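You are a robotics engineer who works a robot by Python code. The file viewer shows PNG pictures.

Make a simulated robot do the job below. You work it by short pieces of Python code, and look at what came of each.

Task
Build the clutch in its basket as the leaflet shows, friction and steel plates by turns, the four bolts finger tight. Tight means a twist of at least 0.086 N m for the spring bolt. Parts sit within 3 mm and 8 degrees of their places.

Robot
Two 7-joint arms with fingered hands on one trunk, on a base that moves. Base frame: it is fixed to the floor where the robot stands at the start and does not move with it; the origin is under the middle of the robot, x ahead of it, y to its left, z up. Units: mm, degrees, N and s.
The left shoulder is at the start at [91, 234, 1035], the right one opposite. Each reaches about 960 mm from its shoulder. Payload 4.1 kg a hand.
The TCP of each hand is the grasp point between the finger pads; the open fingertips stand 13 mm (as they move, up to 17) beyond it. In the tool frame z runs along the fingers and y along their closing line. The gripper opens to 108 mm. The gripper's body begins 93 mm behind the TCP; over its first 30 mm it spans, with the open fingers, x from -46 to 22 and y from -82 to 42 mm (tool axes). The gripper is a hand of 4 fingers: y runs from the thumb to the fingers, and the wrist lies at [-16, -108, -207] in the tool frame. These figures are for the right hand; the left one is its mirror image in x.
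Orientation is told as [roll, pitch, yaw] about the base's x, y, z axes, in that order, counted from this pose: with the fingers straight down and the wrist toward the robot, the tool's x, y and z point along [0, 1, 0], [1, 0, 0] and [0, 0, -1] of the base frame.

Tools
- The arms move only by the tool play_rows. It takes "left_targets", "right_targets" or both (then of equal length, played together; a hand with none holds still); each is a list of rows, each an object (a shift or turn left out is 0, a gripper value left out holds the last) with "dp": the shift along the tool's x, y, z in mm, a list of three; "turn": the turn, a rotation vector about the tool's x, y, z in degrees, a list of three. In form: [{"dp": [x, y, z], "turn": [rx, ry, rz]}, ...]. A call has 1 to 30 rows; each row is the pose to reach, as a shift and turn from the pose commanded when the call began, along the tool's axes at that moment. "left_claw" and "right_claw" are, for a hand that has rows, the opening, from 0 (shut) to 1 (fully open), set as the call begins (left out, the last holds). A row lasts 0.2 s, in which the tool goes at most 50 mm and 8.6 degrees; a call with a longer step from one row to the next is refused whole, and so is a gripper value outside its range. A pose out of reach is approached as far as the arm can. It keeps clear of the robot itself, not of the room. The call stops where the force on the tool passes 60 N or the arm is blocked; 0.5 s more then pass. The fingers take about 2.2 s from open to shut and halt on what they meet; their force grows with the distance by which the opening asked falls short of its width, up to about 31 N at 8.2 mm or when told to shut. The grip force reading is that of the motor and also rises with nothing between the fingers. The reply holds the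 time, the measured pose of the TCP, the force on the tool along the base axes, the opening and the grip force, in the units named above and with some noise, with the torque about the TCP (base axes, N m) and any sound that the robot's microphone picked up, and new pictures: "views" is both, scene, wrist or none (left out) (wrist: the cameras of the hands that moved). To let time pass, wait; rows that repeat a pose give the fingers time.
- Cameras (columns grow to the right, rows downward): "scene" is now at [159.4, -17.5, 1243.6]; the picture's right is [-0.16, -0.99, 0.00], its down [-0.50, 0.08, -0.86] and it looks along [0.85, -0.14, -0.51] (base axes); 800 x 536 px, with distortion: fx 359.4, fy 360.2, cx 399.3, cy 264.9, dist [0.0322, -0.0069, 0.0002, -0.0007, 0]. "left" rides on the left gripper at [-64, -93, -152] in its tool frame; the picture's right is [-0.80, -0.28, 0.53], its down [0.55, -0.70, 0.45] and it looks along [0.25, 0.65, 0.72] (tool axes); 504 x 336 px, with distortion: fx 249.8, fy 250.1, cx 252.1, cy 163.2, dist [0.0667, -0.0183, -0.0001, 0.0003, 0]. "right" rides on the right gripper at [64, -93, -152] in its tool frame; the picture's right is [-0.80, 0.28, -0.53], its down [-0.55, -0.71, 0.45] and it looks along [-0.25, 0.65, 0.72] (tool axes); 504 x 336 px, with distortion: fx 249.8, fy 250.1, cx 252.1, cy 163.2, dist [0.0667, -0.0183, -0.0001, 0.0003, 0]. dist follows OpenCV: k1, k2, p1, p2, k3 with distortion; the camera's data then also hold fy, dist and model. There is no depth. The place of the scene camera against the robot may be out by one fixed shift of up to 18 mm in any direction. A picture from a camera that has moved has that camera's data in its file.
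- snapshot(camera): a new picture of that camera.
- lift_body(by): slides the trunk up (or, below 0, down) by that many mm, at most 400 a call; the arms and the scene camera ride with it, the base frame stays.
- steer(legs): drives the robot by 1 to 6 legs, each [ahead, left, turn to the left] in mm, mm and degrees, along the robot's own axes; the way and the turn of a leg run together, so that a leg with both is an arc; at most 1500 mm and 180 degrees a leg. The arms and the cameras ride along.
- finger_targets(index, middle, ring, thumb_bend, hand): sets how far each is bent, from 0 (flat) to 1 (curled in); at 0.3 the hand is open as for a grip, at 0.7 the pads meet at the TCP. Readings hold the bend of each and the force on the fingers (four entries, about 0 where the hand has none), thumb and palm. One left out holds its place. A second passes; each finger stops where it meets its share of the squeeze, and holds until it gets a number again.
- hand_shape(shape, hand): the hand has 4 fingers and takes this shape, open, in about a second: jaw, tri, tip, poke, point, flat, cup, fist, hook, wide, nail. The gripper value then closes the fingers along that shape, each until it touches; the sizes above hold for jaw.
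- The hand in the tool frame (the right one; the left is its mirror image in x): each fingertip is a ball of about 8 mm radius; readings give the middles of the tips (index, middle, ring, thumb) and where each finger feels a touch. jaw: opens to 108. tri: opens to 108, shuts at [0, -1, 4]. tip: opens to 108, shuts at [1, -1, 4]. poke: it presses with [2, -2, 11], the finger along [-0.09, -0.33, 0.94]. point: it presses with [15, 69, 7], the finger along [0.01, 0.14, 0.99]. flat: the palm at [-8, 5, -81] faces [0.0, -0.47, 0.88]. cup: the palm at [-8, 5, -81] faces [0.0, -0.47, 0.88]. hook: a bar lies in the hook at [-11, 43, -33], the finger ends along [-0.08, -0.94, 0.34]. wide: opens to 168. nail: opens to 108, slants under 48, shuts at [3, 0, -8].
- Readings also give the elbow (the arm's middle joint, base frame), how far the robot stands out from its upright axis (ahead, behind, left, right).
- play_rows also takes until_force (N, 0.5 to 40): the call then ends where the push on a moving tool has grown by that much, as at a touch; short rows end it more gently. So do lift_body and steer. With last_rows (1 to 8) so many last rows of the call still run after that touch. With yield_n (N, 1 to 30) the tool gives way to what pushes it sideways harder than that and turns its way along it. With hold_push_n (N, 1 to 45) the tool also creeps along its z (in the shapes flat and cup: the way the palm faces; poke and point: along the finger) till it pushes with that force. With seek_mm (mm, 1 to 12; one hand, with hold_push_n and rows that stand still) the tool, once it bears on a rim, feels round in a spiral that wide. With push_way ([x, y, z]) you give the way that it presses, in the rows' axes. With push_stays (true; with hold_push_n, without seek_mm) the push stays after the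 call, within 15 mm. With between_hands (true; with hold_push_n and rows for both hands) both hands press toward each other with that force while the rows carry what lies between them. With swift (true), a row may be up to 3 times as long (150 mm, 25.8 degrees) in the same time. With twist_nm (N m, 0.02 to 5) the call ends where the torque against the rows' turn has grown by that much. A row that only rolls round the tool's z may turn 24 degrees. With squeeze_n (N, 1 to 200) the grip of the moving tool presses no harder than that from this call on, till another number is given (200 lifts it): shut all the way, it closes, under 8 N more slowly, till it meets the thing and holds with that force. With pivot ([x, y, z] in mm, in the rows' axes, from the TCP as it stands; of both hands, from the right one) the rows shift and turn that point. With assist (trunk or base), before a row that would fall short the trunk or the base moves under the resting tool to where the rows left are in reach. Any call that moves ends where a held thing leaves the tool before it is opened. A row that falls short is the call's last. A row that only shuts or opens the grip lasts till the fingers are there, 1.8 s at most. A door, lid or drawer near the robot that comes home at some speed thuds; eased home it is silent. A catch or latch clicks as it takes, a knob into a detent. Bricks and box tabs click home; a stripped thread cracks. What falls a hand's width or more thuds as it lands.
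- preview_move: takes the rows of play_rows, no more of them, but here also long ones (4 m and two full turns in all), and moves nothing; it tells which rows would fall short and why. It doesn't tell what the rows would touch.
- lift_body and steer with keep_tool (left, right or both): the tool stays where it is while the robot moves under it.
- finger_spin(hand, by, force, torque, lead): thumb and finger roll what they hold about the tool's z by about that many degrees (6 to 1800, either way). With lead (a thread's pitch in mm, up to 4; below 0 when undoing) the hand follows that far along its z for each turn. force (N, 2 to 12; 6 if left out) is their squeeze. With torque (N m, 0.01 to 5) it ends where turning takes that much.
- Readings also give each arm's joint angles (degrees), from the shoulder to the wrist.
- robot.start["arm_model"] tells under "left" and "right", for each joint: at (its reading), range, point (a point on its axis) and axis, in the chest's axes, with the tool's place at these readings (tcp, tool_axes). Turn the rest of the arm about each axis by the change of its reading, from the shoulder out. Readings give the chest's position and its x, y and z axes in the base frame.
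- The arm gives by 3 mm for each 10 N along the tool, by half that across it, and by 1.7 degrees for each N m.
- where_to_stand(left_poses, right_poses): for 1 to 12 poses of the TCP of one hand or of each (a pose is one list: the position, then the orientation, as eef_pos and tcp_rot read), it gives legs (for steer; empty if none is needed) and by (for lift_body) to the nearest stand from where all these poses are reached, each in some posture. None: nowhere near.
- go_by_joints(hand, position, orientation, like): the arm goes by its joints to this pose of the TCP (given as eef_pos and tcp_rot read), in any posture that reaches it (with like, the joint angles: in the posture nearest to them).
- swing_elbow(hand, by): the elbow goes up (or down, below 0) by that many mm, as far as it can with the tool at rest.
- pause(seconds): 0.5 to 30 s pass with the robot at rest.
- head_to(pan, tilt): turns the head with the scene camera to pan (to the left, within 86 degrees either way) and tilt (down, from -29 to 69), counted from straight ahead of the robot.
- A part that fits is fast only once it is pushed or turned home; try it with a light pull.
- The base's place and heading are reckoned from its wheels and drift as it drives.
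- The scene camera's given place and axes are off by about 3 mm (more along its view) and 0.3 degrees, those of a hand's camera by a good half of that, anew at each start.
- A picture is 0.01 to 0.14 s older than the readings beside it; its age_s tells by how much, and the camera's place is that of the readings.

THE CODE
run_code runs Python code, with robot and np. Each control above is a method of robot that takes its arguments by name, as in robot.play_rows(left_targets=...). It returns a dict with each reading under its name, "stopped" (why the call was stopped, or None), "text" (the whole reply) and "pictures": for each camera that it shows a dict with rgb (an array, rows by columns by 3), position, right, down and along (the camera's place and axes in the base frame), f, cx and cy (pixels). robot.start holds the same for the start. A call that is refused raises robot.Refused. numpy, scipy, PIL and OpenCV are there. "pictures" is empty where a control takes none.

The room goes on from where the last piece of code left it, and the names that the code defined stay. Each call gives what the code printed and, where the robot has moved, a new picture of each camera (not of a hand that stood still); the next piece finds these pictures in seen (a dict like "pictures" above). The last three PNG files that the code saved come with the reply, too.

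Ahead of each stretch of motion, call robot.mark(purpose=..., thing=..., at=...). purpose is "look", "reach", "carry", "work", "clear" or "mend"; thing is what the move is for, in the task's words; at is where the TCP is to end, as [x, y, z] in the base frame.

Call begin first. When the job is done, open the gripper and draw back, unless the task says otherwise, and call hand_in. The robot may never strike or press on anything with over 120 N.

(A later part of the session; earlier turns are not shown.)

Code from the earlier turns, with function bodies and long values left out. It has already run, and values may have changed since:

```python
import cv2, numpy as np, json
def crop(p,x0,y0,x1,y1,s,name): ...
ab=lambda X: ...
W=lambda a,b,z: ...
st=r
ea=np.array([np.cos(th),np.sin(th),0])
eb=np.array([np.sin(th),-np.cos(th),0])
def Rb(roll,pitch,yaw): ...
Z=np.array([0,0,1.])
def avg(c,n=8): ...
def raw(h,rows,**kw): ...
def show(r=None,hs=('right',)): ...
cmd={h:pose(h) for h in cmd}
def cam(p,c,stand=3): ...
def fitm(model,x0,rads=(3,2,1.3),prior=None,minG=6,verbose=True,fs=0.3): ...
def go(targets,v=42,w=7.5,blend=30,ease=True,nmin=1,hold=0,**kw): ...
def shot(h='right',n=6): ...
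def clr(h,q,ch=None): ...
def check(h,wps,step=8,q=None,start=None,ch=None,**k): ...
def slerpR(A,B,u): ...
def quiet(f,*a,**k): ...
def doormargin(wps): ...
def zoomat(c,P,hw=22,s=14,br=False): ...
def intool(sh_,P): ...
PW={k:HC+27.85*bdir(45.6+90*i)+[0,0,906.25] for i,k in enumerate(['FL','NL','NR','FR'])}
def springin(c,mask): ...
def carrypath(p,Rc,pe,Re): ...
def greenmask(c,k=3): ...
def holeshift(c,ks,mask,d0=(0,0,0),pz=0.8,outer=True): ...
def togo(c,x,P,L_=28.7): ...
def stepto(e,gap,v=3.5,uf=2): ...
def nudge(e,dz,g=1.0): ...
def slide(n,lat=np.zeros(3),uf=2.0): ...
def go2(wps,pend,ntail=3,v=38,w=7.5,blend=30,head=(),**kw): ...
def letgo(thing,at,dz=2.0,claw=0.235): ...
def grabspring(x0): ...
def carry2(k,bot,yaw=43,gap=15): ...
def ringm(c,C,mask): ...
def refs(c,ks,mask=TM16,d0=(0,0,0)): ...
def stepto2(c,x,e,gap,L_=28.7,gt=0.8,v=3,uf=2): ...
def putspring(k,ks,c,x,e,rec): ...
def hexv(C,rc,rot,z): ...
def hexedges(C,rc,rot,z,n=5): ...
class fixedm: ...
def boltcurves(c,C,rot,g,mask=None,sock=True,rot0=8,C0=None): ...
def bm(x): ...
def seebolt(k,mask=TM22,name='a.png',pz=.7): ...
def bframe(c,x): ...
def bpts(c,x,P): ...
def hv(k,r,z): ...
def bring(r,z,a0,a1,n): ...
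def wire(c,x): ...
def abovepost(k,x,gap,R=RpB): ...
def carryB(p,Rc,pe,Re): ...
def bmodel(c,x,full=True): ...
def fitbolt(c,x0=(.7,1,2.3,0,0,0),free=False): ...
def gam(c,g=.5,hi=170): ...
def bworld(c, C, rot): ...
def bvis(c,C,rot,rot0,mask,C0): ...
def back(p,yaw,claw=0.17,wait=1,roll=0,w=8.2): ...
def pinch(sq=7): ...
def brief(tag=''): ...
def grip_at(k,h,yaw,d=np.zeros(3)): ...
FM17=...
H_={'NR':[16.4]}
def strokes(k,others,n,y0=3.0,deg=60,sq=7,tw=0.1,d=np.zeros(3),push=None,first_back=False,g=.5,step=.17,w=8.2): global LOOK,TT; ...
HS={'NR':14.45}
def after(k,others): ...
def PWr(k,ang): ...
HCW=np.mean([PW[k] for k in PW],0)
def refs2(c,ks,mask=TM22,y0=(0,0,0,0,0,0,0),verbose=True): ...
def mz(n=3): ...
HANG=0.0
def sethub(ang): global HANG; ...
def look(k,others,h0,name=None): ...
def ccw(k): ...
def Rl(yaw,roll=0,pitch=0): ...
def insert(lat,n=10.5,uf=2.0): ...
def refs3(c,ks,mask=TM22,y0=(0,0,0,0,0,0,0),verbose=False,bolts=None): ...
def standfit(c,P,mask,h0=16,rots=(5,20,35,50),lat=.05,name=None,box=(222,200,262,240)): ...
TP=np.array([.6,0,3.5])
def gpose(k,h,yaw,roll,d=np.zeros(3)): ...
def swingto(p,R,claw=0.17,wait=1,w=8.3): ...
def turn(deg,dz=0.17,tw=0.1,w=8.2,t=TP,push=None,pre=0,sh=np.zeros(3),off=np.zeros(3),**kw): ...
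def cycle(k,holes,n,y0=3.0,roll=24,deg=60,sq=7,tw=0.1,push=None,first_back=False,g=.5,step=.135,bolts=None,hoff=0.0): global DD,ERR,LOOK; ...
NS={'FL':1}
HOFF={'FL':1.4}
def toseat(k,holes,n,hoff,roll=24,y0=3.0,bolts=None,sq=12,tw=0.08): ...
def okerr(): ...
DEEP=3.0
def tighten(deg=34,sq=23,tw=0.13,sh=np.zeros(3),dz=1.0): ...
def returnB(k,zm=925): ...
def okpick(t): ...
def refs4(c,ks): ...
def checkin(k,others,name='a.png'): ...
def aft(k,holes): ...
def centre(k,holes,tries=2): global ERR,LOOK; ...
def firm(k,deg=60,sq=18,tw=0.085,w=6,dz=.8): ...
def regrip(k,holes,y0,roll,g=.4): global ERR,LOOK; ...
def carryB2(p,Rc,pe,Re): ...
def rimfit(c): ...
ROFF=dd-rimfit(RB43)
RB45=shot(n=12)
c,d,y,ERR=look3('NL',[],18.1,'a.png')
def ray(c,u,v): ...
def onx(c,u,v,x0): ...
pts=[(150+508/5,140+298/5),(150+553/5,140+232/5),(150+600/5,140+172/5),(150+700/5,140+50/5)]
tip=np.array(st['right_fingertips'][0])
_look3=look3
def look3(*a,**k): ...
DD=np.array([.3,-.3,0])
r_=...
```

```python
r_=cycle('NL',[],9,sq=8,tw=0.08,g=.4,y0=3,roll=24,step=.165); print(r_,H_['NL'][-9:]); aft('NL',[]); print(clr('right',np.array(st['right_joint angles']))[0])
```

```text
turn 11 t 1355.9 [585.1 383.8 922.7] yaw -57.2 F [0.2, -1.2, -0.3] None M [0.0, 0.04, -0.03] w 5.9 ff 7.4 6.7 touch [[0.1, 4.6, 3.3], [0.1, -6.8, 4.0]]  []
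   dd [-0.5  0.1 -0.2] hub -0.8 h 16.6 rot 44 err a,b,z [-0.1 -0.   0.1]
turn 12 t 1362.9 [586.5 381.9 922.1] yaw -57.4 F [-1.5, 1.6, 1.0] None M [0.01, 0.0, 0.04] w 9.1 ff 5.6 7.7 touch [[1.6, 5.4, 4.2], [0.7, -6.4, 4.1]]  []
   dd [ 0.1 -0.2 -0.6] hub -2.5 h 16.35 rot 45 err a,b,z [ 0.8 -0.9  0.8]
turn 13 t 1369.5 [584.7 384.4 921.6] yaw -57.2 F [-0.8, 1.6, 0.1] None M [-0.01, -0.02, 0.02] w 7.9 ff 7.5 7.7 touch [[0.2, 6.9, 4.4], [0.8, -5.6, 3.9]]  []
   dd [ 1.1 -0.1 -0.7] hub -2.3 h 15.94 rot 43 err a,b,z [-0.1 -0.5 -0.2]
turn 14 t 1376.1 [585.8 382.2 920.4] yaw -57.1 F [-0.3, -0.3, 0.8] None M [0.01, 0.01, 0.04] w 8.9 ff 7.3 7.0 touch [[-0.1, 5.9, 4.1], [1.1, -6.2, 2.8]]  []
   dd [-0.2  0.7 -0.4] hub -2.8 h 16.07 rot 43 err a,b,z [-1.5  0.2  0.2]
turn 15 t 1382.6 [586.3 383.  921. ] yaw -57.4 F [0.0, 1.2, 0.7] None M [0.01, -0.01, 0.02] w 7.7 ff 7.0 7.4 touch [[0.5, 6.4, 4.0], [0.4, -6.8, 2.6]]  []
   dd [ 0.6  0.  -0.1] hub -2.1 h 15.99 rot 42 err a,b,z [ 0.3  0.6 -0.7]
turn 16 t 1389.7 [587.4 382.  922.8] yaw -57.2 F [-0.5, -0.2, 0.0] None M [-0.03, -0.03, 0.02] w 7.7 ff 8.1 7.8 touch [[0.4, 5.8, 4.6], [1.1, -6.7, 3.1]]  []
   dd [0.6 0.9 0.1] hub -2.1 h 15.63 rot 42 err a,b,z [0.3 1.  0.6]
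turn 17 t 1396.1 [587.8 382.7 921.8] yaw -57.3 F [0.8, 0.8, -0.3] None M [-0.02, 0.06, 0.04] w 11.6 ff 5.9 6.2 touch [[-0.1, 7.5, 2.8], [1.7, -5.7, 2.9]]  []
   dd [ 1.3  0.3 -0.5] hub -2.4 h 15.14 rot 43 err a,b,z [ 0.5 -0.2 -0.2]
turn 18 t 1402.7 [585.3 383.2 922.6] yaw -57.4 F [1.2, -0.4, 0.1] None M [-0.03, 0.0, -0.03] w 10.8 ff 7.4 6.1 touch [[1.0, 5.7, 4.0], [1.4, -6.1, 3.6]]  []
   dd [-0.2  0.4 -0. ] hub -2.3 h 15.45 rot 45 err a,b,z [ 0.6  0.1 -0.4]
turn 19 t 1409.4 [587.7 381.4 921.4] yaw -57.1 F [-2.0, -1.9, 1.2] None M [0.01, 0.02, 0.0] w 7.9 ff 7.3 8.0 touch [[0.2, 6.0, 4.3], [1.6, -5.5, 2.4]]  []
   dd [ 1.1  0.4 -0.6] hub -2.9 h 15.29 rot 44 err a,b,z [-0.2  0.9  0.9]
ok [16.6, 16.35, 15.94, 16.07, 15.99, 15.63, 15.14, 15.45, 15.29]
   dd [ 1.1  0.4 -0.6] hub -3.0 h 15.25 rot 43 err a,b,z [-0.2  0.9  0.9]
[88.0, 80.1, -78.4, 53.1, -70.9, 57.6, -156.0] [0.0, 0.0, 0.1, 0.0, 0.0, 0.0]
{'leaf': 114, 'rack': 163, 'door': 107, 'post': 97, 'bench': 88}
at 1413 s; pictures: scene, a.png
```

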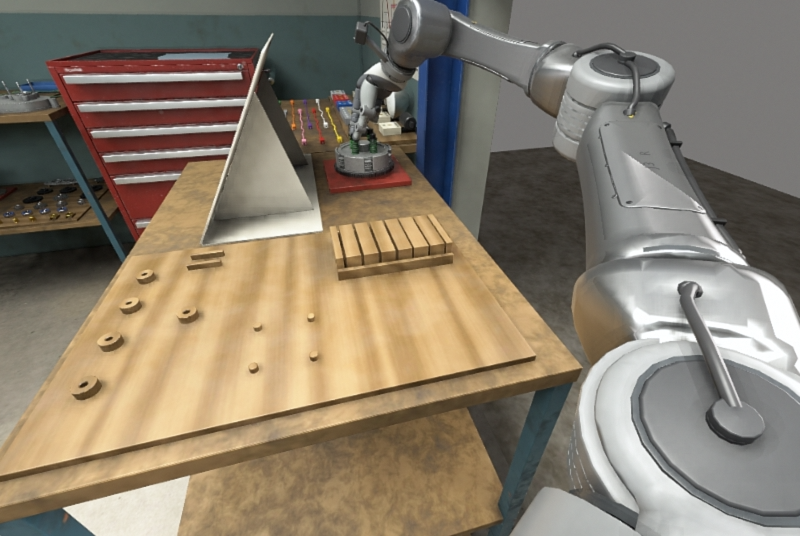

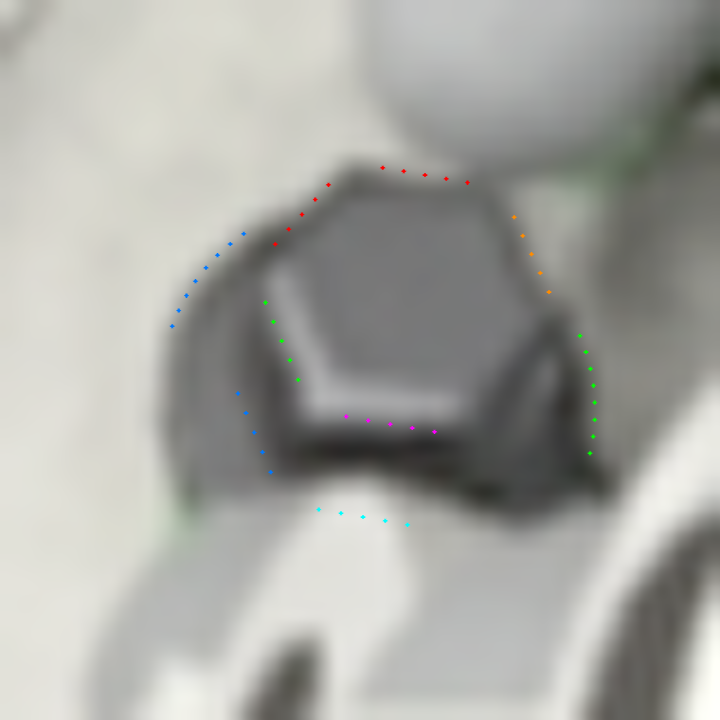

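```python
r_='ok'
for i in range(8):
    r_=cycle('NL',[],1,sq=8,tw=0.08,g=.4,y0=3,roll=24,step=.165)
    if r_!='ok' or max(st['right_finger forces'])>.5: break
print(r_,H_['NL'][-9:])
if r_=='ok' and NS['NL']==27 and max(st['right_finger forces'])<.5: r_=toseat('NL',[],2,0,roll=24,y0=3,sq=13,tw=0.075); print(r_)
aft('NL',[]); print(clr('right',np.array(st['right_joint angles']))[0])
```

```text
turn 20 t 1415.9 [588.1 383.4 921. ] yaw -57.3 F [-0.7, -0.5, 0.6] None M [-0.02, 0.03, 0.05] w 8.2 ff 7.1 7.3 touch [[0.3, 5.0, 3.9], [1.0, -6.3, 3.6]]  []
   dd [ 0.9 -0.4 -0.7] hub -1.5 h 14.75 rot 44 err a,b,z [-0.7  0.4  1. ]
turn 21 t 1422.3 [587.  382.9 920.1] yaw -57.0 F [-0.9, -1.7, 0.1] None M [-0.02, 0.0, -0.02] w 8.0 ff 7.0 7.1 touch [[-0.3, 4.6, 4.0], [1.9, -6.9, 3.8]]  []
   dd [ 0.5  0.9 -0.3] hub -1.6 h 14.84 rot 44 err a,b,z [ 1.  -1.3 -0.4]
turn 22 t 1428.7 [585.9 381.9 921.9] yaw -57.3 F [0.4, -2.2, -0.4] None M [-0.03, -0.01, -0.01] w 7.4 ff 7.8 6.8 touch [[0.3, 7.3, 3.2], [0.9, -6.0, 4.3]]  []
   dd [ 1.   0.3 -1.3] hub -2.3 h 14.26 rot 46 err a,b,z [-0.9  0.8  0.1]
turn 23 t 1436.0 [585.  383.  918.8] yaw -57.0 F [0.2, 0.5, 1.8] None M [0.02, -0.01, -0.03] w 8.0 ff 7.4 7.5 touch [[-0.4, 5.6, 3.8], [1.3, -7.4, 2.6]]  []
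   dd [ 0.7  0.3 -0.7] hub -0.6 h 14.52 rot 44 err a,b,z [-0.2 -0.5 -0.1]
turn 24 t 1443.1 [585.2 382.6 920.7] yaw -57.0 F [0.4, -2.2, 0.2] None M [-0.02, -0.03, -0.02] w 6.7 ff 8.4 7.4 touch [[0.1, 4.5, 5.6], [0.4, -7.0, 3.0]]  []
   dd [ 0.3  0.8 -0.4] hub -0.8 h 14.26 rot 44 err a,b,z [ 0.1 -0.4  0.1]
turn 25 t 1449.8 [585.4 383.6 919.6] yaw -57.0 F [0.9, -1.6, -0.2] None M [-0.01, -0.01, -0.02] w 7.5 ff 7.7 7.4 touch [[-0.3, 6.1, 3.5], [1.5, -6.3, 3.2]]  []
   dd [ 0.7  0.5 -0.7] hub -0.6 h 13.82 rot 45 err a,b,z [-0.  -0.3 -0. ]
turn 26 t 1457.3 [586.4 382.4 920.1] yaw -57.1 F [-1.2, 2.0, 1.4] None M [-0.01, 0.01, -0.01] w 10.6 ff 6.4 7.9 touch [[-0.3, 5.9, 3.6], [1.1, -6.5, 2.8]]  []
   dd [-0.5 -0.3 -0.2] hub -0.7 h 14.1 rot 44 err a,b,z [ 0.3  0.2 -0.3]
turn 27 t 1464.2 [585.6 382.4 920.5] yaw -57.5 F [0.1, 0.4, 0.0] None M [0.04, 0.0, -0.02] w 9.7 ff 6.0 6.9 touch [[0.0, 6.1, 3.4], [1.3, -5.3, 4.9]]  []
   dd [ 0.7  0.5 -0.8] hub -0.8 h 13.93 rot 42 err a,b,z [ 0.4 -1.   0.1]
ok [15.29, 14.75, 14.84, 14.26, 14.52, 14.26, 13.82, 14.1, 13.93]
turn 28 t 1471.0 [586.4 382.3 919.9] yaw -57.1 F [-0.8, -0.5, 0.2] None M [0.0, 0.02, 0.03] w 8.6 ff 11.8 12.2 touch [[0.1, 6.5, 4.5], [1.0, -4.7, 2.6]]  []
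   dd [-0.   1.1  0.1] hub -2.4 h 13.75 rot 40 err a,b,z [ 0.   0.2 -0.3]
turn 29 t 1477.8 [587.2 383.2 920.1] yaw -57.2 F [-0.8, -0.6, 0.2] None M [0.02, -0.04, -0.02] w 7.8 ff 11.7 11.8 touch [[-0.3, 6.6, 4.1], [1.2, -7.1, 3.5]]  []
   dd [ 1.  -0.1 -0.3] hub -1.6 h 13.49 rot 41 err a,b,z [ 0.4  1.1 -1.5]
ok
   dd [ 1.  -0.1 -0.3] hub -1.5 h 13.53 rot 42 err a,b,z [ 0.4  1.1 -1.5]
[91.9, 80.9, -86.5, 54.0, -65.9, 54.9, -157.3] [0.0, 0.1, 0.0, 0.0, 0.0, 0.1]
{'leaf': 115, 'rack': 171, 'door': 107, 'post': 99, 'bench': 92}
at 1481 s; pictures: scene, a.png
```

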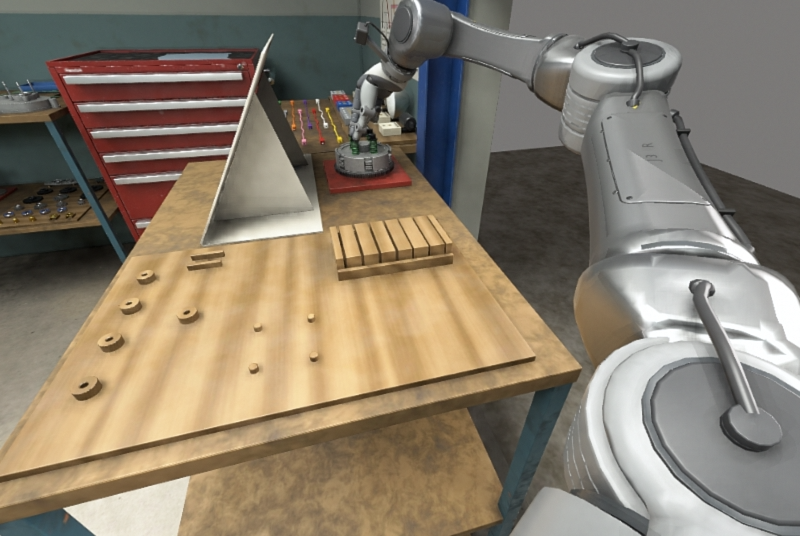

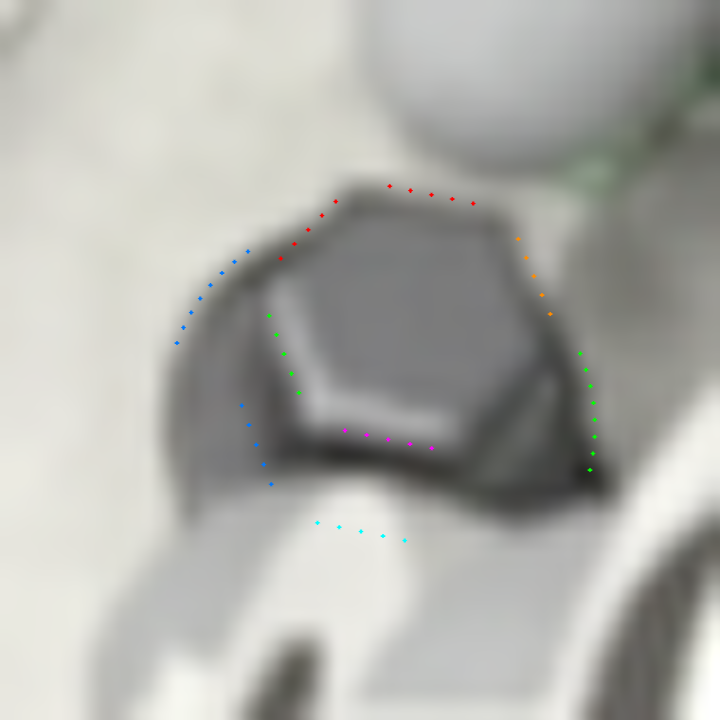

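```python
HS['NL']=13.45; ERR=LOOK[3]
if centre('NL',[]):
    firm('NL'); crop(gam(shot(),.6),200,180,290,270,10,name='a.png')
```

```text
dd [ 0.1  0.3 -0.9] hub -1.5 h 13.6 rot 42 err a,b,z [-1.1  0.6  0.6]
pinch t 1483.3 [588.7 383.2 918.9] yaw 2.9 F [1.1, 0.9, 0.4] [0.52, 0.2, 0.0] M [0.02, -0.03, 0.0] w 8.4 ff 9.1 8.1 touch [[0.4, 4.9, 3.8], [1.0, -7.0, 2.6]]  []
firm 30 t 1486.0 [587.  383.3 918.4] yaw -57.0 F [0.1, -1.0, 1.6] None M [0.02, 0.0, 0.05] w 6.1 ff 17.0 17.1 touch [[1.2, 4.5, 3.8], [1.3, -7.3, 2.3]]  []
at 1486 s; pictures: scene, right, a.png
```

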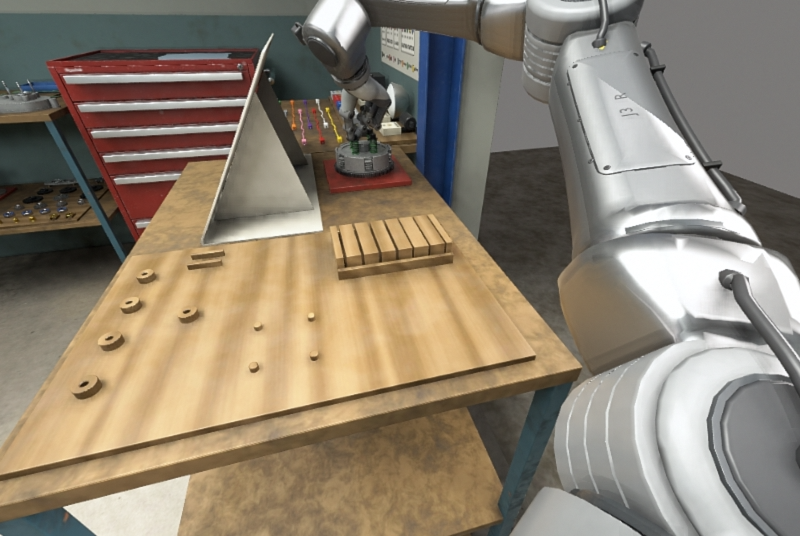

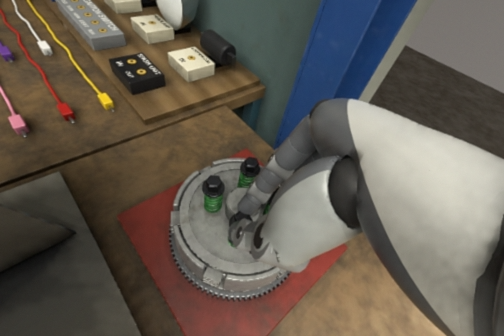

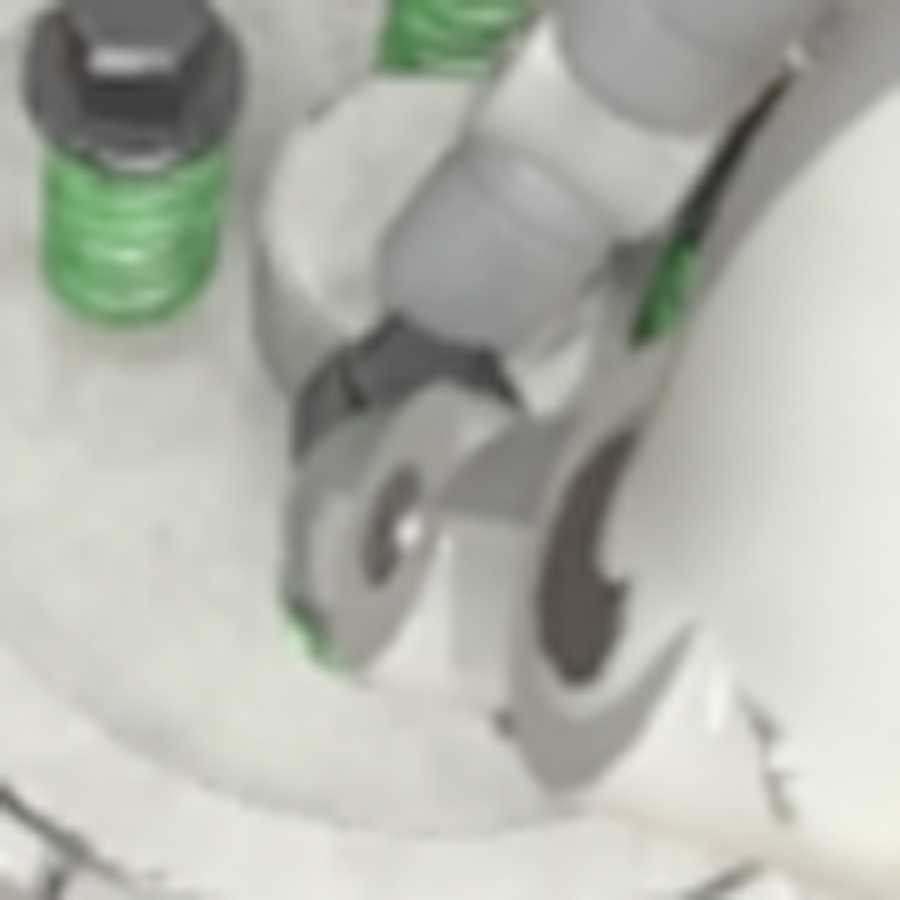

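```python
print(st['right_joint angles'],clr('right',np.array(st['right_joint angles']))[0])
HS['NL']=13.35
lag=regrip('NL',[],6,24); print('lag',lag,st['right_joint angles'])
if -5<lag<16 and centre('NL',[]):
    firm('NL',deg=63,sq=26,tw=0.16,w=3.2); mz(2); crop(gam(shot(),.6),200,180,290,270,10,name='a.png'); print(clr('right',np.array(st['right_joint angles']))[0])
```

```text
[110.3, 72.0, -104.9, 63.6, -103.4, 76.8, -73.9] {'leaf': 29, 'rack': 187, 'door': 63, 'post': 132, 'bench': 109}
   dd [ 0.9 -0.2 -0.9] hub -2.4 h 13.22 rot 44 err a,b,z [-0.2 -0.1  0.3]
lag 8.331160496177652 [90.8, 80.4, -86.0, 52.3, -62.7, 55.2, -162.4]
pinch t 1490.5 [588.7 384.3 918.6] yaw 5.7 F [0.8, 0.6, 0.0] [0.37, -0.08, 0.03] M [-0.01, 0.0, 0.04] w 10.1 ff 6.6 5.7 touch [[0.0, 6.8, 4.2], [1.1, -6.1, 3.0]]  []
firm 31 t 1497.6 [584.9 384.5 924.4] yaw -57.1 F [0.8, -2.7, 12.2] None M [0.0, 0.02, 0.02] w 1.0 ff 27.8 24.1 touch [[1.0, 1.5, 8.6], [1.1, -6.9, 9.2]]  []
Mz [0.02, -0.04, -0.04] -0.02
{'leaf': 30, 'rack': 190, 'door': 59, 'post': 134, 'bench': 110}
at 1499 s; pictures: scene, right, a.png
```

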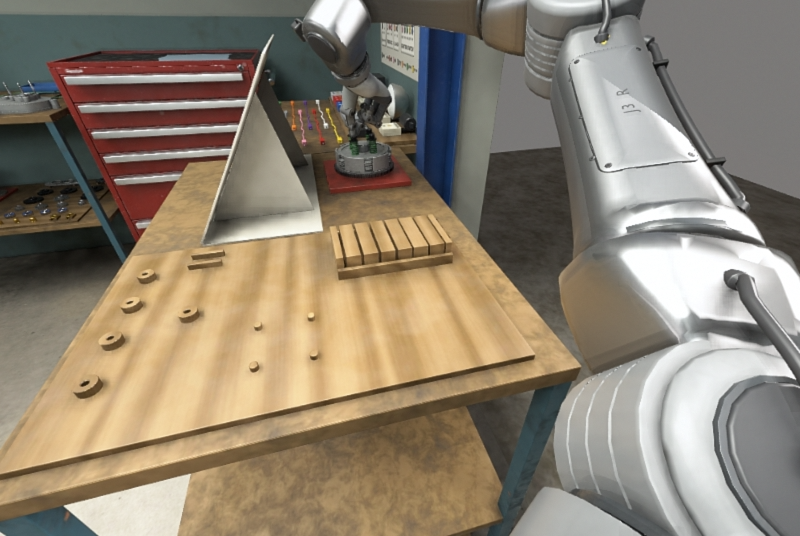

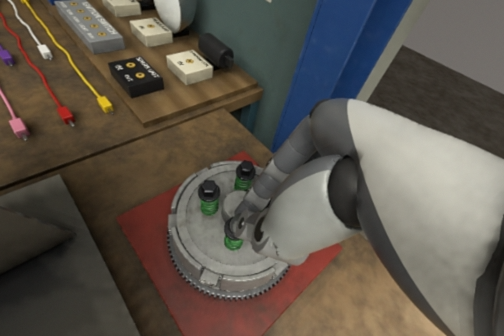

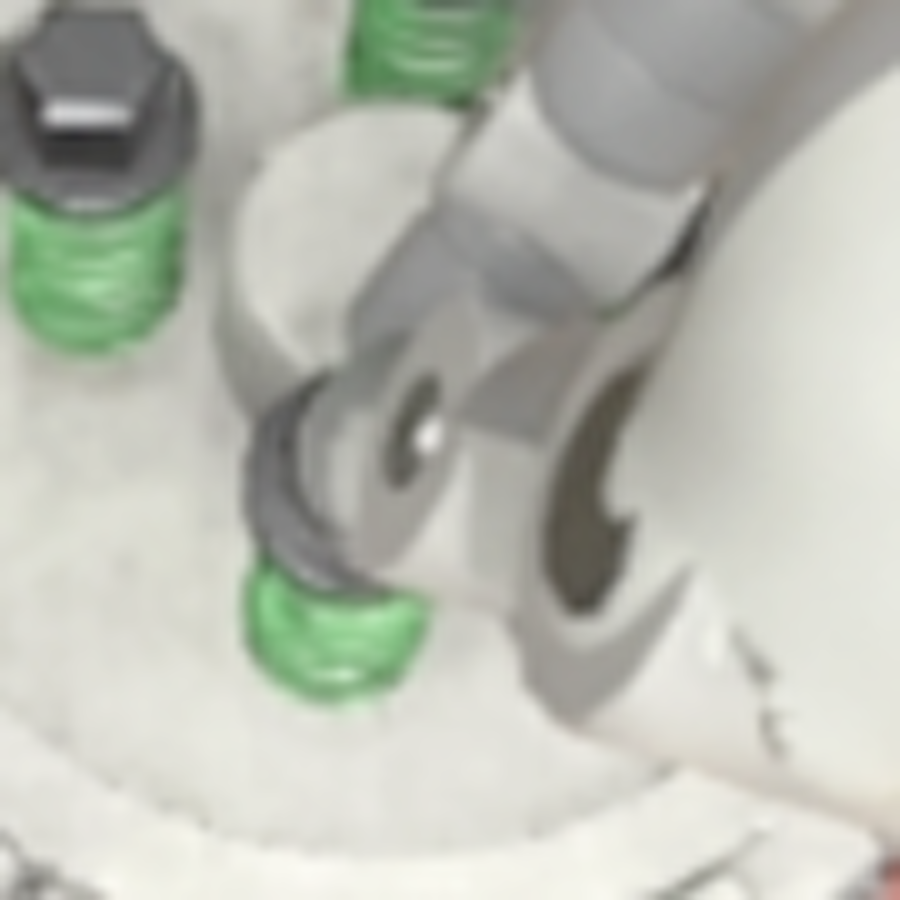

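```python
robot.mark(purpose='mend',thing='spring bolt',at=[float(v) for v in gpose('NL',13.0,-10,24)[0]])
raw('right',[{'dp':[0,0,0]}],right_claw=0.17); brief('open')
c=shot(n=10); yy,m=refs3(c,[],bolts=['FL','FR'],verbose=True); y=standfit(c,PWr('NL',yy[3])+yy[:3],FM17,h0=13.4,name='a.png'); print(ab(c['tp']),ab(cmd['right'][0]),HANG+yy[3])
overlay(gam(c,.8),[q[1] for q in m(yy)],box=(150,140,330,315),s=5,name='b.png');
```

```text
open t 1500.6 [584.4 385.2 926.1] yaw -57.0 F [-0.6, 0.4, 0.5] [-0.01, 0.03, 0.13] M [0.02, 0.0, -0.01] w 15.1 ff 0.0 0.0 touch []  []
fit [-0.05, 0.27, -0.77, -0.68, -0.06, 0.12, -0.0] sd [0.39, 0.17, 0.56, 0.31, 0.23, 0.25, 0.28] n [16, 19, 5, 5, 5, 5, 5, 5, 5, 8, 7, 4, 5, 5, 5, 5, 5, 5, 5, 5, 3, 8] med 0.19
fit [13.3, 6.7, -0.02, 0.01] sd [0.36, 5.38, 0.05, 0.05] n [5, 3, 0, 0, 5, 5, 7, 8] med 0.25
[584.9 385.3 925.8] [585.7 383.1 918.8] -3.0724957084733298
at 1501 s; pictures: scene, right, a.png, b.png
```

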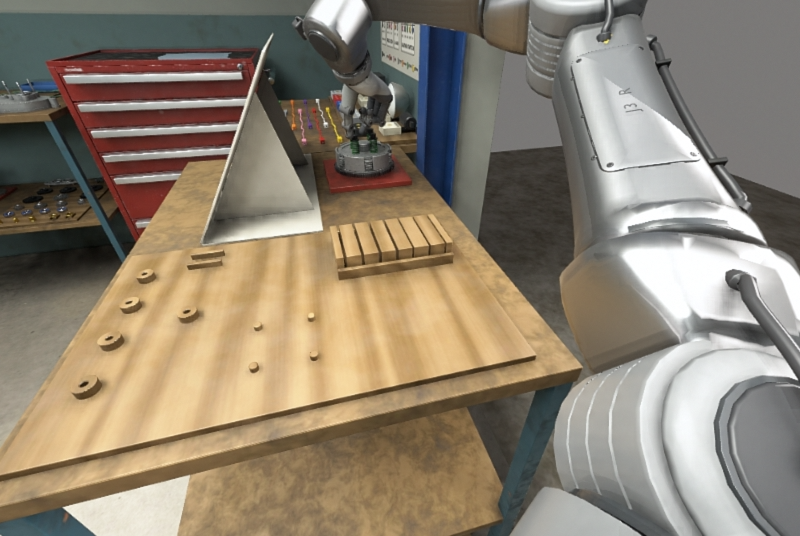

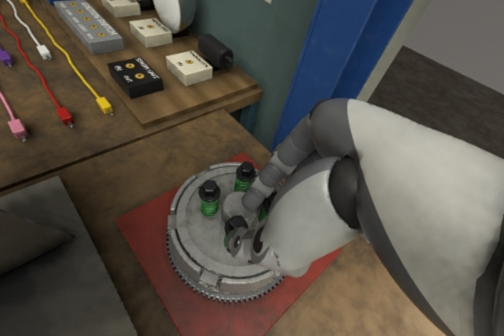

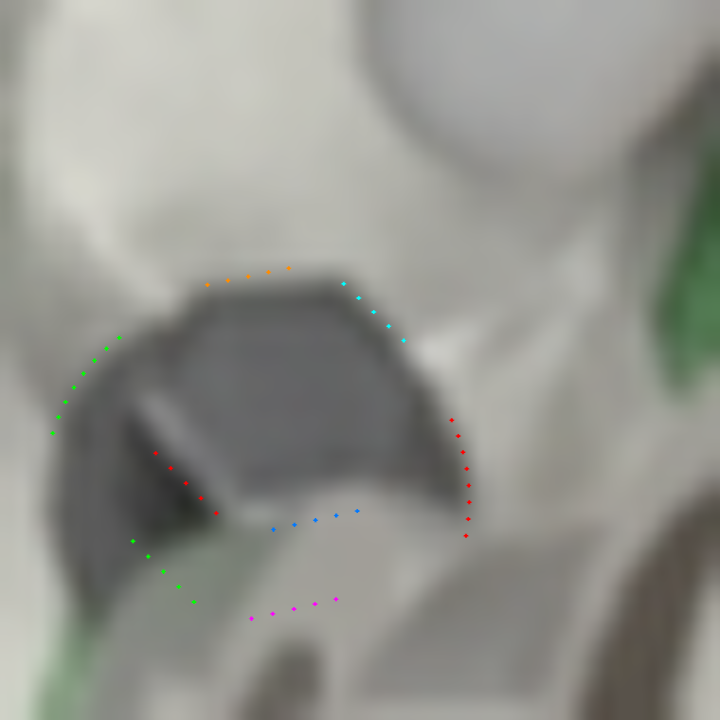

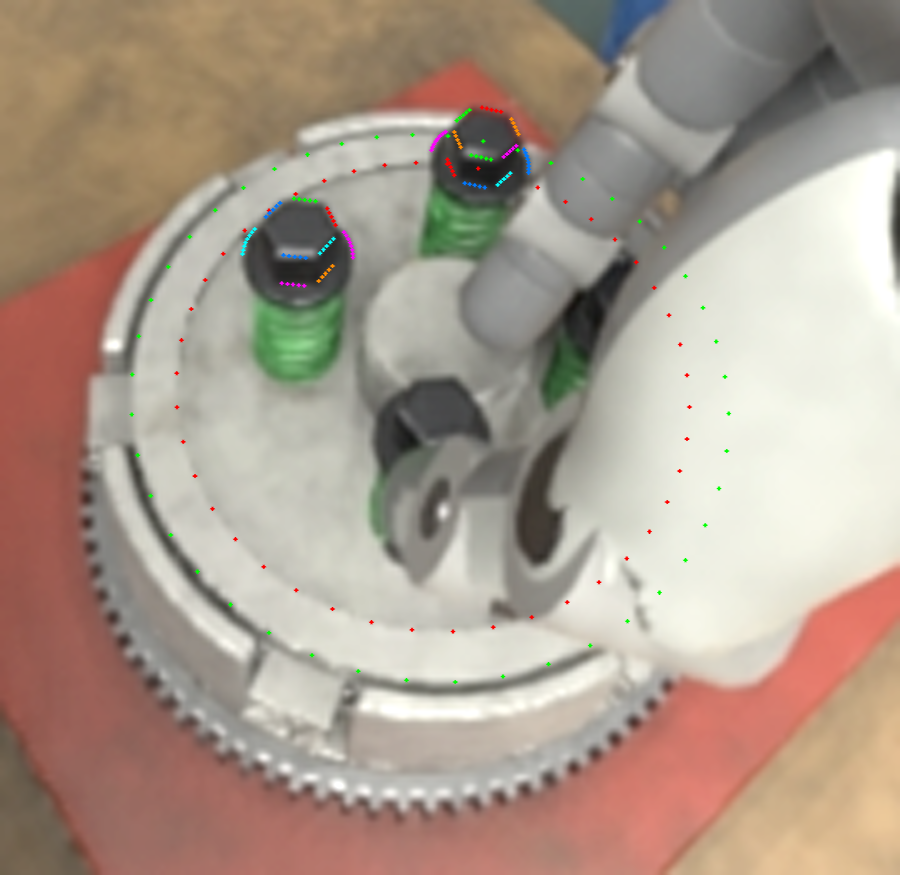

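```python
sethub(yy[3]); DEEP=3.7
robot.mark(purpose='work',thing='spring bolt',at=[float(v) for v in gpose('NL',13.35,-21,24)[0]])
swingto(*gpose('NL',13.35,-21,24,DD),wait=0,w=6); brief('back')
LOOK=c,d,y,ERR=look3('NL',[],13.35,'a.png'); print(okerr()); yy,m=refs3(c,[],bolts=['FL'],verbose=True)
```

```text
back t 1502.5 [587.3 384.  919.6] yaw -21.4 F [-0.3, -0.2, -0.5] None M [0.02, 0.03, -0.02] w 15.6 ff 0.0 0.0 touch []  []
   dd [ 0.3 -0.1 -0.3] hub -2.7 h 13.01 rot 59 err a,b,z [-0.2 -0.5 -0.7]
True
fit [0.32, -0.27, -0.32, 0.15, 0.13, -0.16, 0.03] sd [0.56, 0.33, 0.77, 1.22, 0.37, 0.38, 0.29] n [14, 18, 5, 5, 5, 5, 5, 5, 3, 8] med 0.19
at 1503 s; pictures: scene, right, a.png
```

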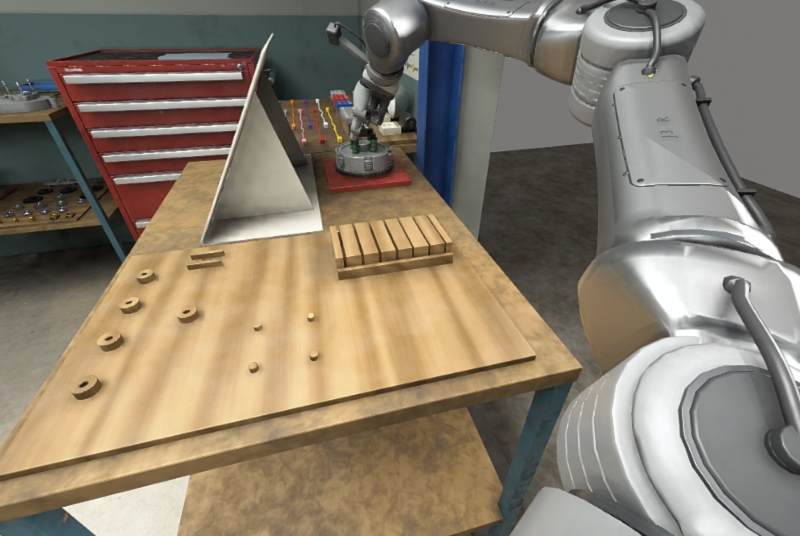

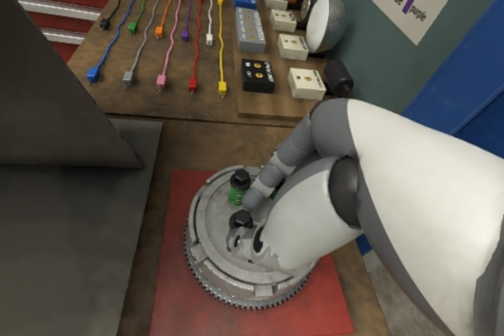

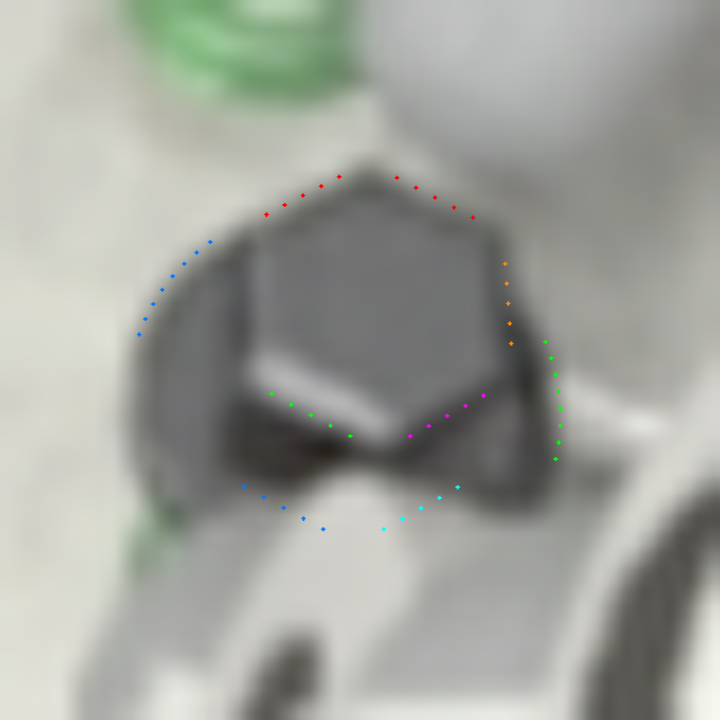

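```python
p,Rc=cmd['right']; pe_,Re_=gpose('NL',13.35,-27,24,DD); p0_,_=gpose('NL',13.35,-21,24,DD)
swingto(p+(pe_-p0_)+ERR*[.5,.5,.9],Re_,wait=0,w=3); LOOK=c,d,y,ERR=look3('NL',[],13.35)
if okerr() and ERR[2]>-.4:
    pinch(10); brief('pinch'); ff=st['right_finger forces']
    if min(ff[0],ff[4])>4 and not st['stopped']:
        turn(31,dz=0,tw=0.15,w=3.2,off=.5*ERR*[1,1,0],squeeze_n=24,sh=-Z*1.2); brief('twist'); mz(3)
        c=shot(n=8); crop(gam(c,.6),200,180,290,270,10,name='a.png'); show()
```

```text
dd [ 0.6 -0.2 -0.3] hub -2.6 h 13.5 rot 57 err a,b,z [0.7 0.5 0.1]
pinch t 1504.8 [587.4 383.2 917.6] yaw -27.0 F [1.4, -0.8, 0.4] [0.88, -0.44, 0.54] M [-0.02, -0.03, 0.01] w 4.3 ff 11.1 9.4 touch [[0.3, 5.2, 4.5], [-0.3, -6.3, 2.4]]  []
twist t 1507.6 [586.  382.4 916.4] yaw -48.2 F [0.2, -1.2, 1.5] None M [-0.01, 0.01, 0.09] w 3.5 ff 25.3 24.3 touch [[0.9, 6.6, 5.1], [3.0, -6.2, 4.5]] stopped in row 8 (right hand): the torque grew by the amount asked; the commanded pose is now the measured one []
Mz [0.09, 0.11, 0.08, 0.11] 0.098
t 1509.1 stopped None base [296.1, -261.2, 52.0] chest z 917.1
  right [1167.4, 20.9, 916.4] [24.1, -0.2, -24.2] ab [586.  382.4 916.4] F [0.3, -1.3, 1.9] Fm [0.17, -0.78, 1.51] M [-0.01, -0.03, 0.11] w 3.9 23.8 ff [25.4, 0.1, 0.0, 0.0, 24.8, 0.0]
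    tips [[3.0, 9.4, 5.4], [-9.3, -2.8, -62.9], [-26.2, -4.2, -70.9], [0.8, -10.8, 3.2]] touch [[1.4, 6.5, 5.7], None, None, [1.8, -5.4, 2.7]] q [110.3, 74.8, -105.2, 65.6, -101.4, 70.7, -81.7] el [ 185.4  589.4 1104.2]
at 1509 s; pictures: scene, right, a.png
```

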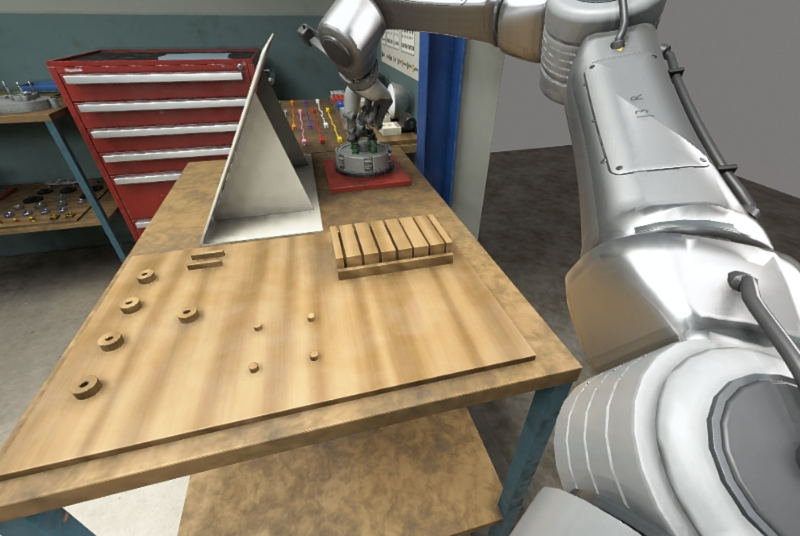

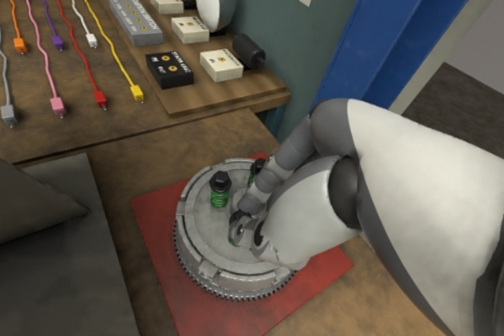

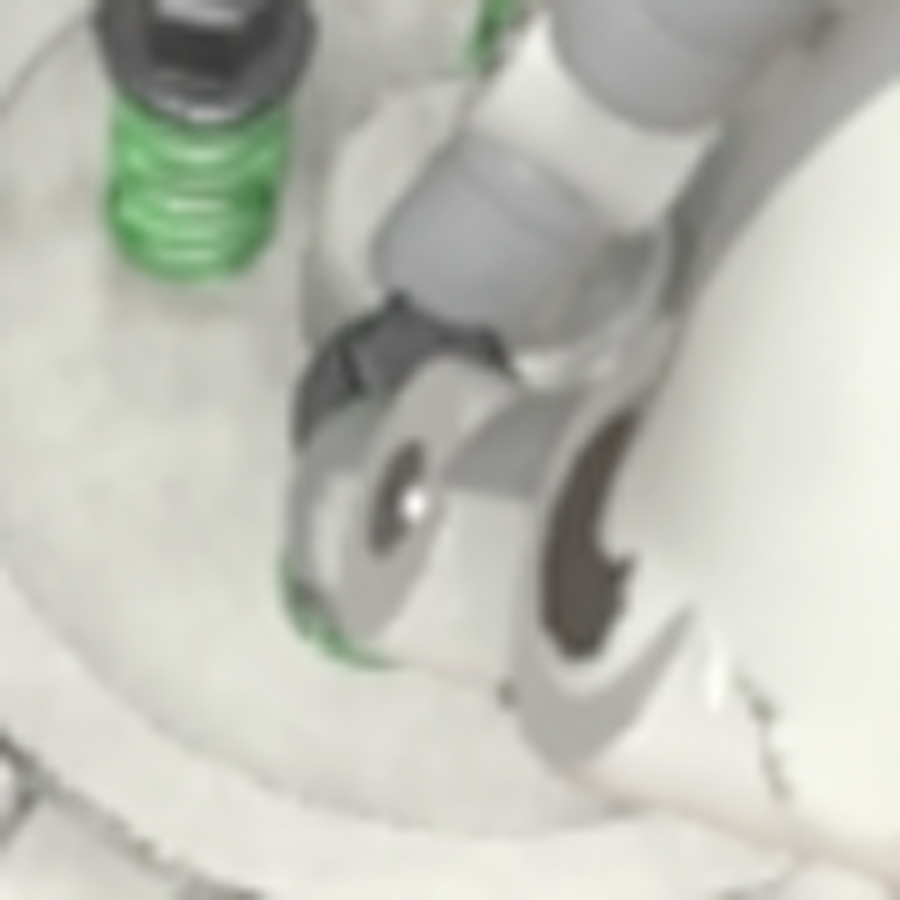

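```python
check('right',[gpose('NL',13.35,-55,24),gpose('NL',13.35,-61.5,24)],step=0)
turn(13,dz=0,tw=0.09,w=1.8,t=(1.8,-.4,4.1),squeeze_n=26,sh=-Z*.4); brief('twist'); mz(3)
c=shot(n=8); crop(gam(c,.6),200,180,290,270,10,name='a.png'); show(); print(ab(cmd['right'][0]),ab(c['tp']))
```

```text
worst {'leaf': 23, 'rack': 185, 'door': 61, 'post': 128, 'bench': 108} err 0.0 dq 1.7 end q [ 111.4   69.7 -107.    61.3 -102.6   79.5  -70.8] el [ 193.5  552.6 1111.5]
twist t 1512.4 [586.3 380.8 916.4] yaw -61.1 F [-0.5, -0.9, 2.4] None M [0.02, -0.06, 0.13] w 3.5 ff 28.7 27.5 touch [[0.5, 5.4, 4.2], [2.2, -5.6, 4.3]]  []
Mz [0.13, 0.16, 0.15, 0.15] 0.148
t 1513.9 stopped None base [296.1, -261.2, 52.0] chest z 917.2
  right [1167.0, 22.6, 916.4] [24.3, -0.3, -37.1] ab [586.3 380.7 916.4] F [0.1, -0.6, 3.1] Fm [0.19, -1.55, 2.43] M [0.01, -0.07, 0.15] w 3.5 25.9 ff [28.6, 0.0, 0.0, 0.0, 27.4, 0.1]
    tips [[1.3, 10.3, 5.1], [-9.3, -2.8, -62.9], [-26.2, -4.2, -70.9], [0.8, -10.8, 3.2]] touch [[0.4, 6.1, 4.3], None, None, [2.8, -6.1, 4.3]] q [111.2, 70.0, -106.8, 62.4, -103.4, 79.0, -70.0] el [ 193.5  557.1 1110.7]
[585.5 381.9 916. ] [586.5 381.1 917.1]
at 1514 s; pictures: scene, right, a.png
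```

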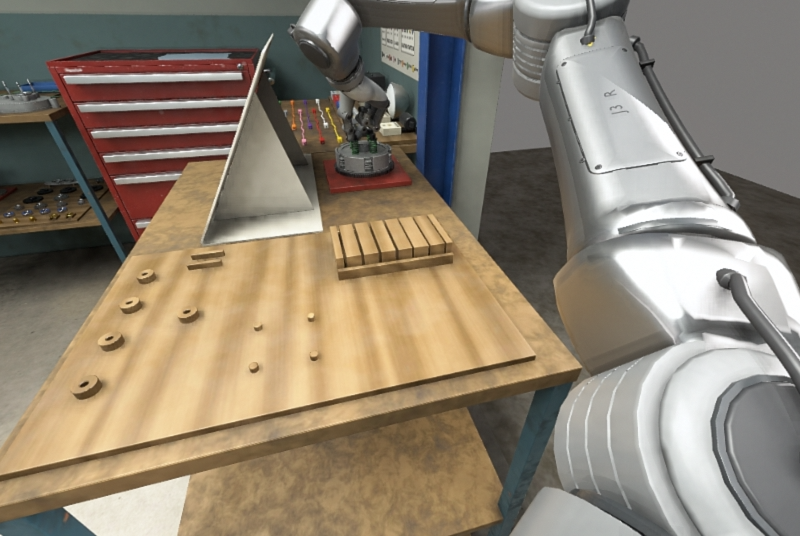

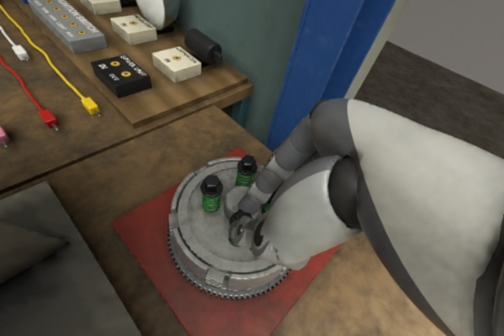

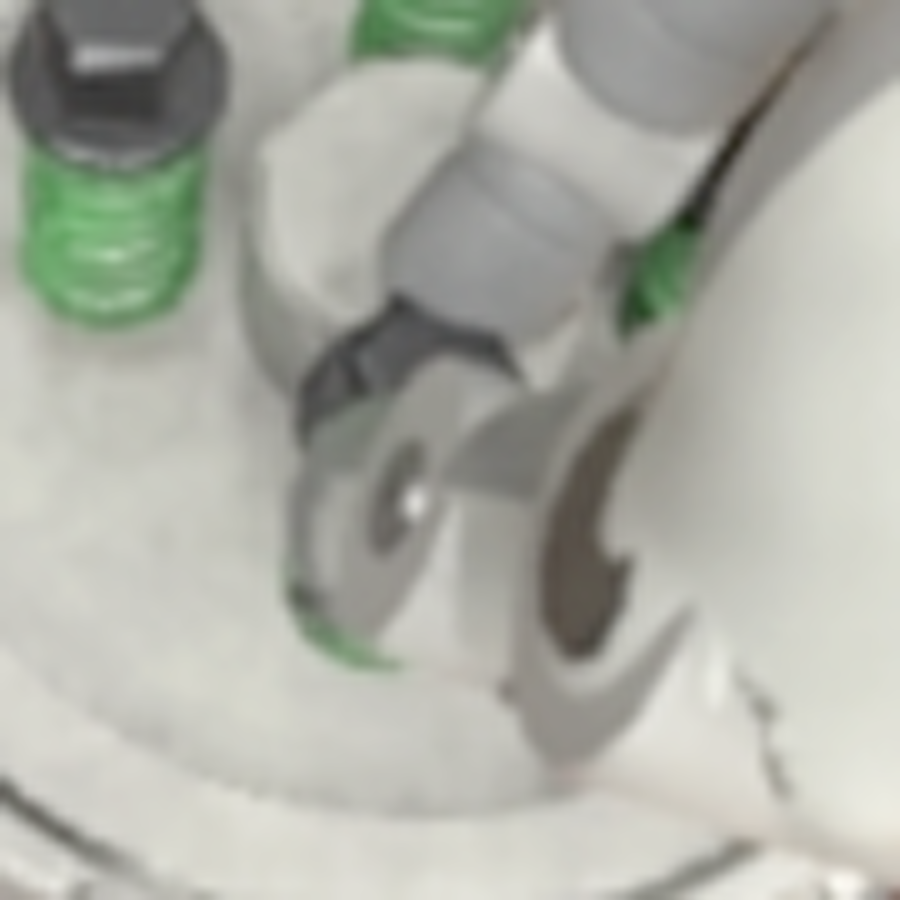

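```python
p,Rc=cmd['right']
for end,yw in (((520,460,965),-20),((510,450,962),-25),((500,440,960),-30)):
    Re=Rb(0,0,yw); w_=[(p+[0,0,30],Rc),(W(560,410,960),slerpR(Rc,Re,.45)),(W(*end),Re)]
    print(end); doormargin(w_)
    cp=W(*end)+Re@np.array([64,-93,-152]); v=Re.T@(HCW-[0,0,20]-cp); print('  px',252+250*(v@[-.8,.28,-.53])/(v@[-.25,.65,.72]),163+250*(v@[-.55,-.71,.45])/(v@[-.25,.65,.72]))
```

```text
(520, 460, 965)
worst {'leaf': 25, 'rack': 187, 'door': 32, 'post': 106, 'bench': 109} err 0.0 dq 3.0 end q [ 117.1   83.4 -104.6   66.8  -95.3   79.7 -128.8] el [ 149.2  635.4 1120.6]
  px 160.68712590734722 146.5770043901537
(510, 450, 962)
worst {'leaf': 25, 'rack': 187, 'door': 31, 'post': 118, 'bench': 109} err 0.0 dq 3.1 end q [ 118.3   82.4 -105.6   69.   -96.9   82.8 -121.4] el [ 150.3  629.3 1125.3]
  px 164.07453738335852 141.4423546004007
(500, 440, 960)
worst {'leaf': 25, 'rack': 181, 'door': 29, 'post': 122, 'bench': 109} err 0.0 dq 3.1 end q [ 119.2   81.1 -106.4   70.6  -97.9   86.1 -114.6] el [ 152.   621.7 1130. ]
  px 165.91492842779328 135.7523309139672
at 1514 s; pictures: none, as the robot has not moved
```

```python
p,Rc=cmd['right']; Re=Rb(0,0,-20); pend=W(505,455,955)
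w_=[(W(560,408,956),slerpR(Rc,Re,.45)),(pend,Re)]
m_=doormargin([(p+[0,0,36],Rc)]+w_)
if m_['leaf']>=20 and m_['door']>=25:
    robot.mark(purpose='clear',thing='spring bolt',at=[float(v) for v in pend])
    raw('right',[{'dp':[0,0,0]}],right_claw=0.2); brief('open')
    if max(st['right_finger forces'])<1:
        go({'right':[(p+[0,0,36],Rc)]},v=12,ease=False)
        go({'right':w_},v=22,w=6,right_claw=1.0); show()
        RF=shot(n=20); crop(gam(RF,.8),90,80,240,220,7,name='a.png')
        SF=cam(avg('scene',24),'scene'); bx_=zoomat(SF,HCW-[0,0,25],hw=38)
        crop(gam(SF,.8),*bx_,13,name='b.png')
```

```text
worst {'leaf': 25, 'rack': 178, 'door': 36, 'post': 118, 'bench': 109} err 0.0 dq 3.1 end q [ 117.7   85.  -105.    71.7  -96.1   80.  -125.4] el [ 143.8  644.7 1119.2]
open t 1515.4 [586.8 382.2 917.3] yaw -61.4 F [0.6, 1.0, -0.5] [0.01, -0.03, 1.19] M [-0.02, 0.01, 0.0] w 20.8 ff 0.0 0.0 touch []  []
t 1519.1 stopped None base [296.1, -261.2, 52.0] chest z 917.1
  right [1122.1, -78.5, 955.4] [0.1, -0.2, 3.8] ab [504.2 454.8 955.4] F [-0.5, 0.4, 0.3] Fm None M [-0.02, 0.01, -0.02] w 102.9 0.0 ff [0.0, 0.0, 0.0, 0.1, 0.0, 0.0]
    tips [[-0.7, 59.5, 2.4], [-8.8, -4.8, -50.8], [-27.1, -7.3, -59.9], [-7.2, -61.3, 2.8]] touch None q [116.5, 85.7, -103.3, 72.8, -97.3, 80.2, -124.5] el [ 142.7  648.9 1112.9]
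  ["right joints allow a turn about the tool's z of: [80.0, -40.0]"]
at 1519 s; pictures: scene, right, a.png, b.png
```

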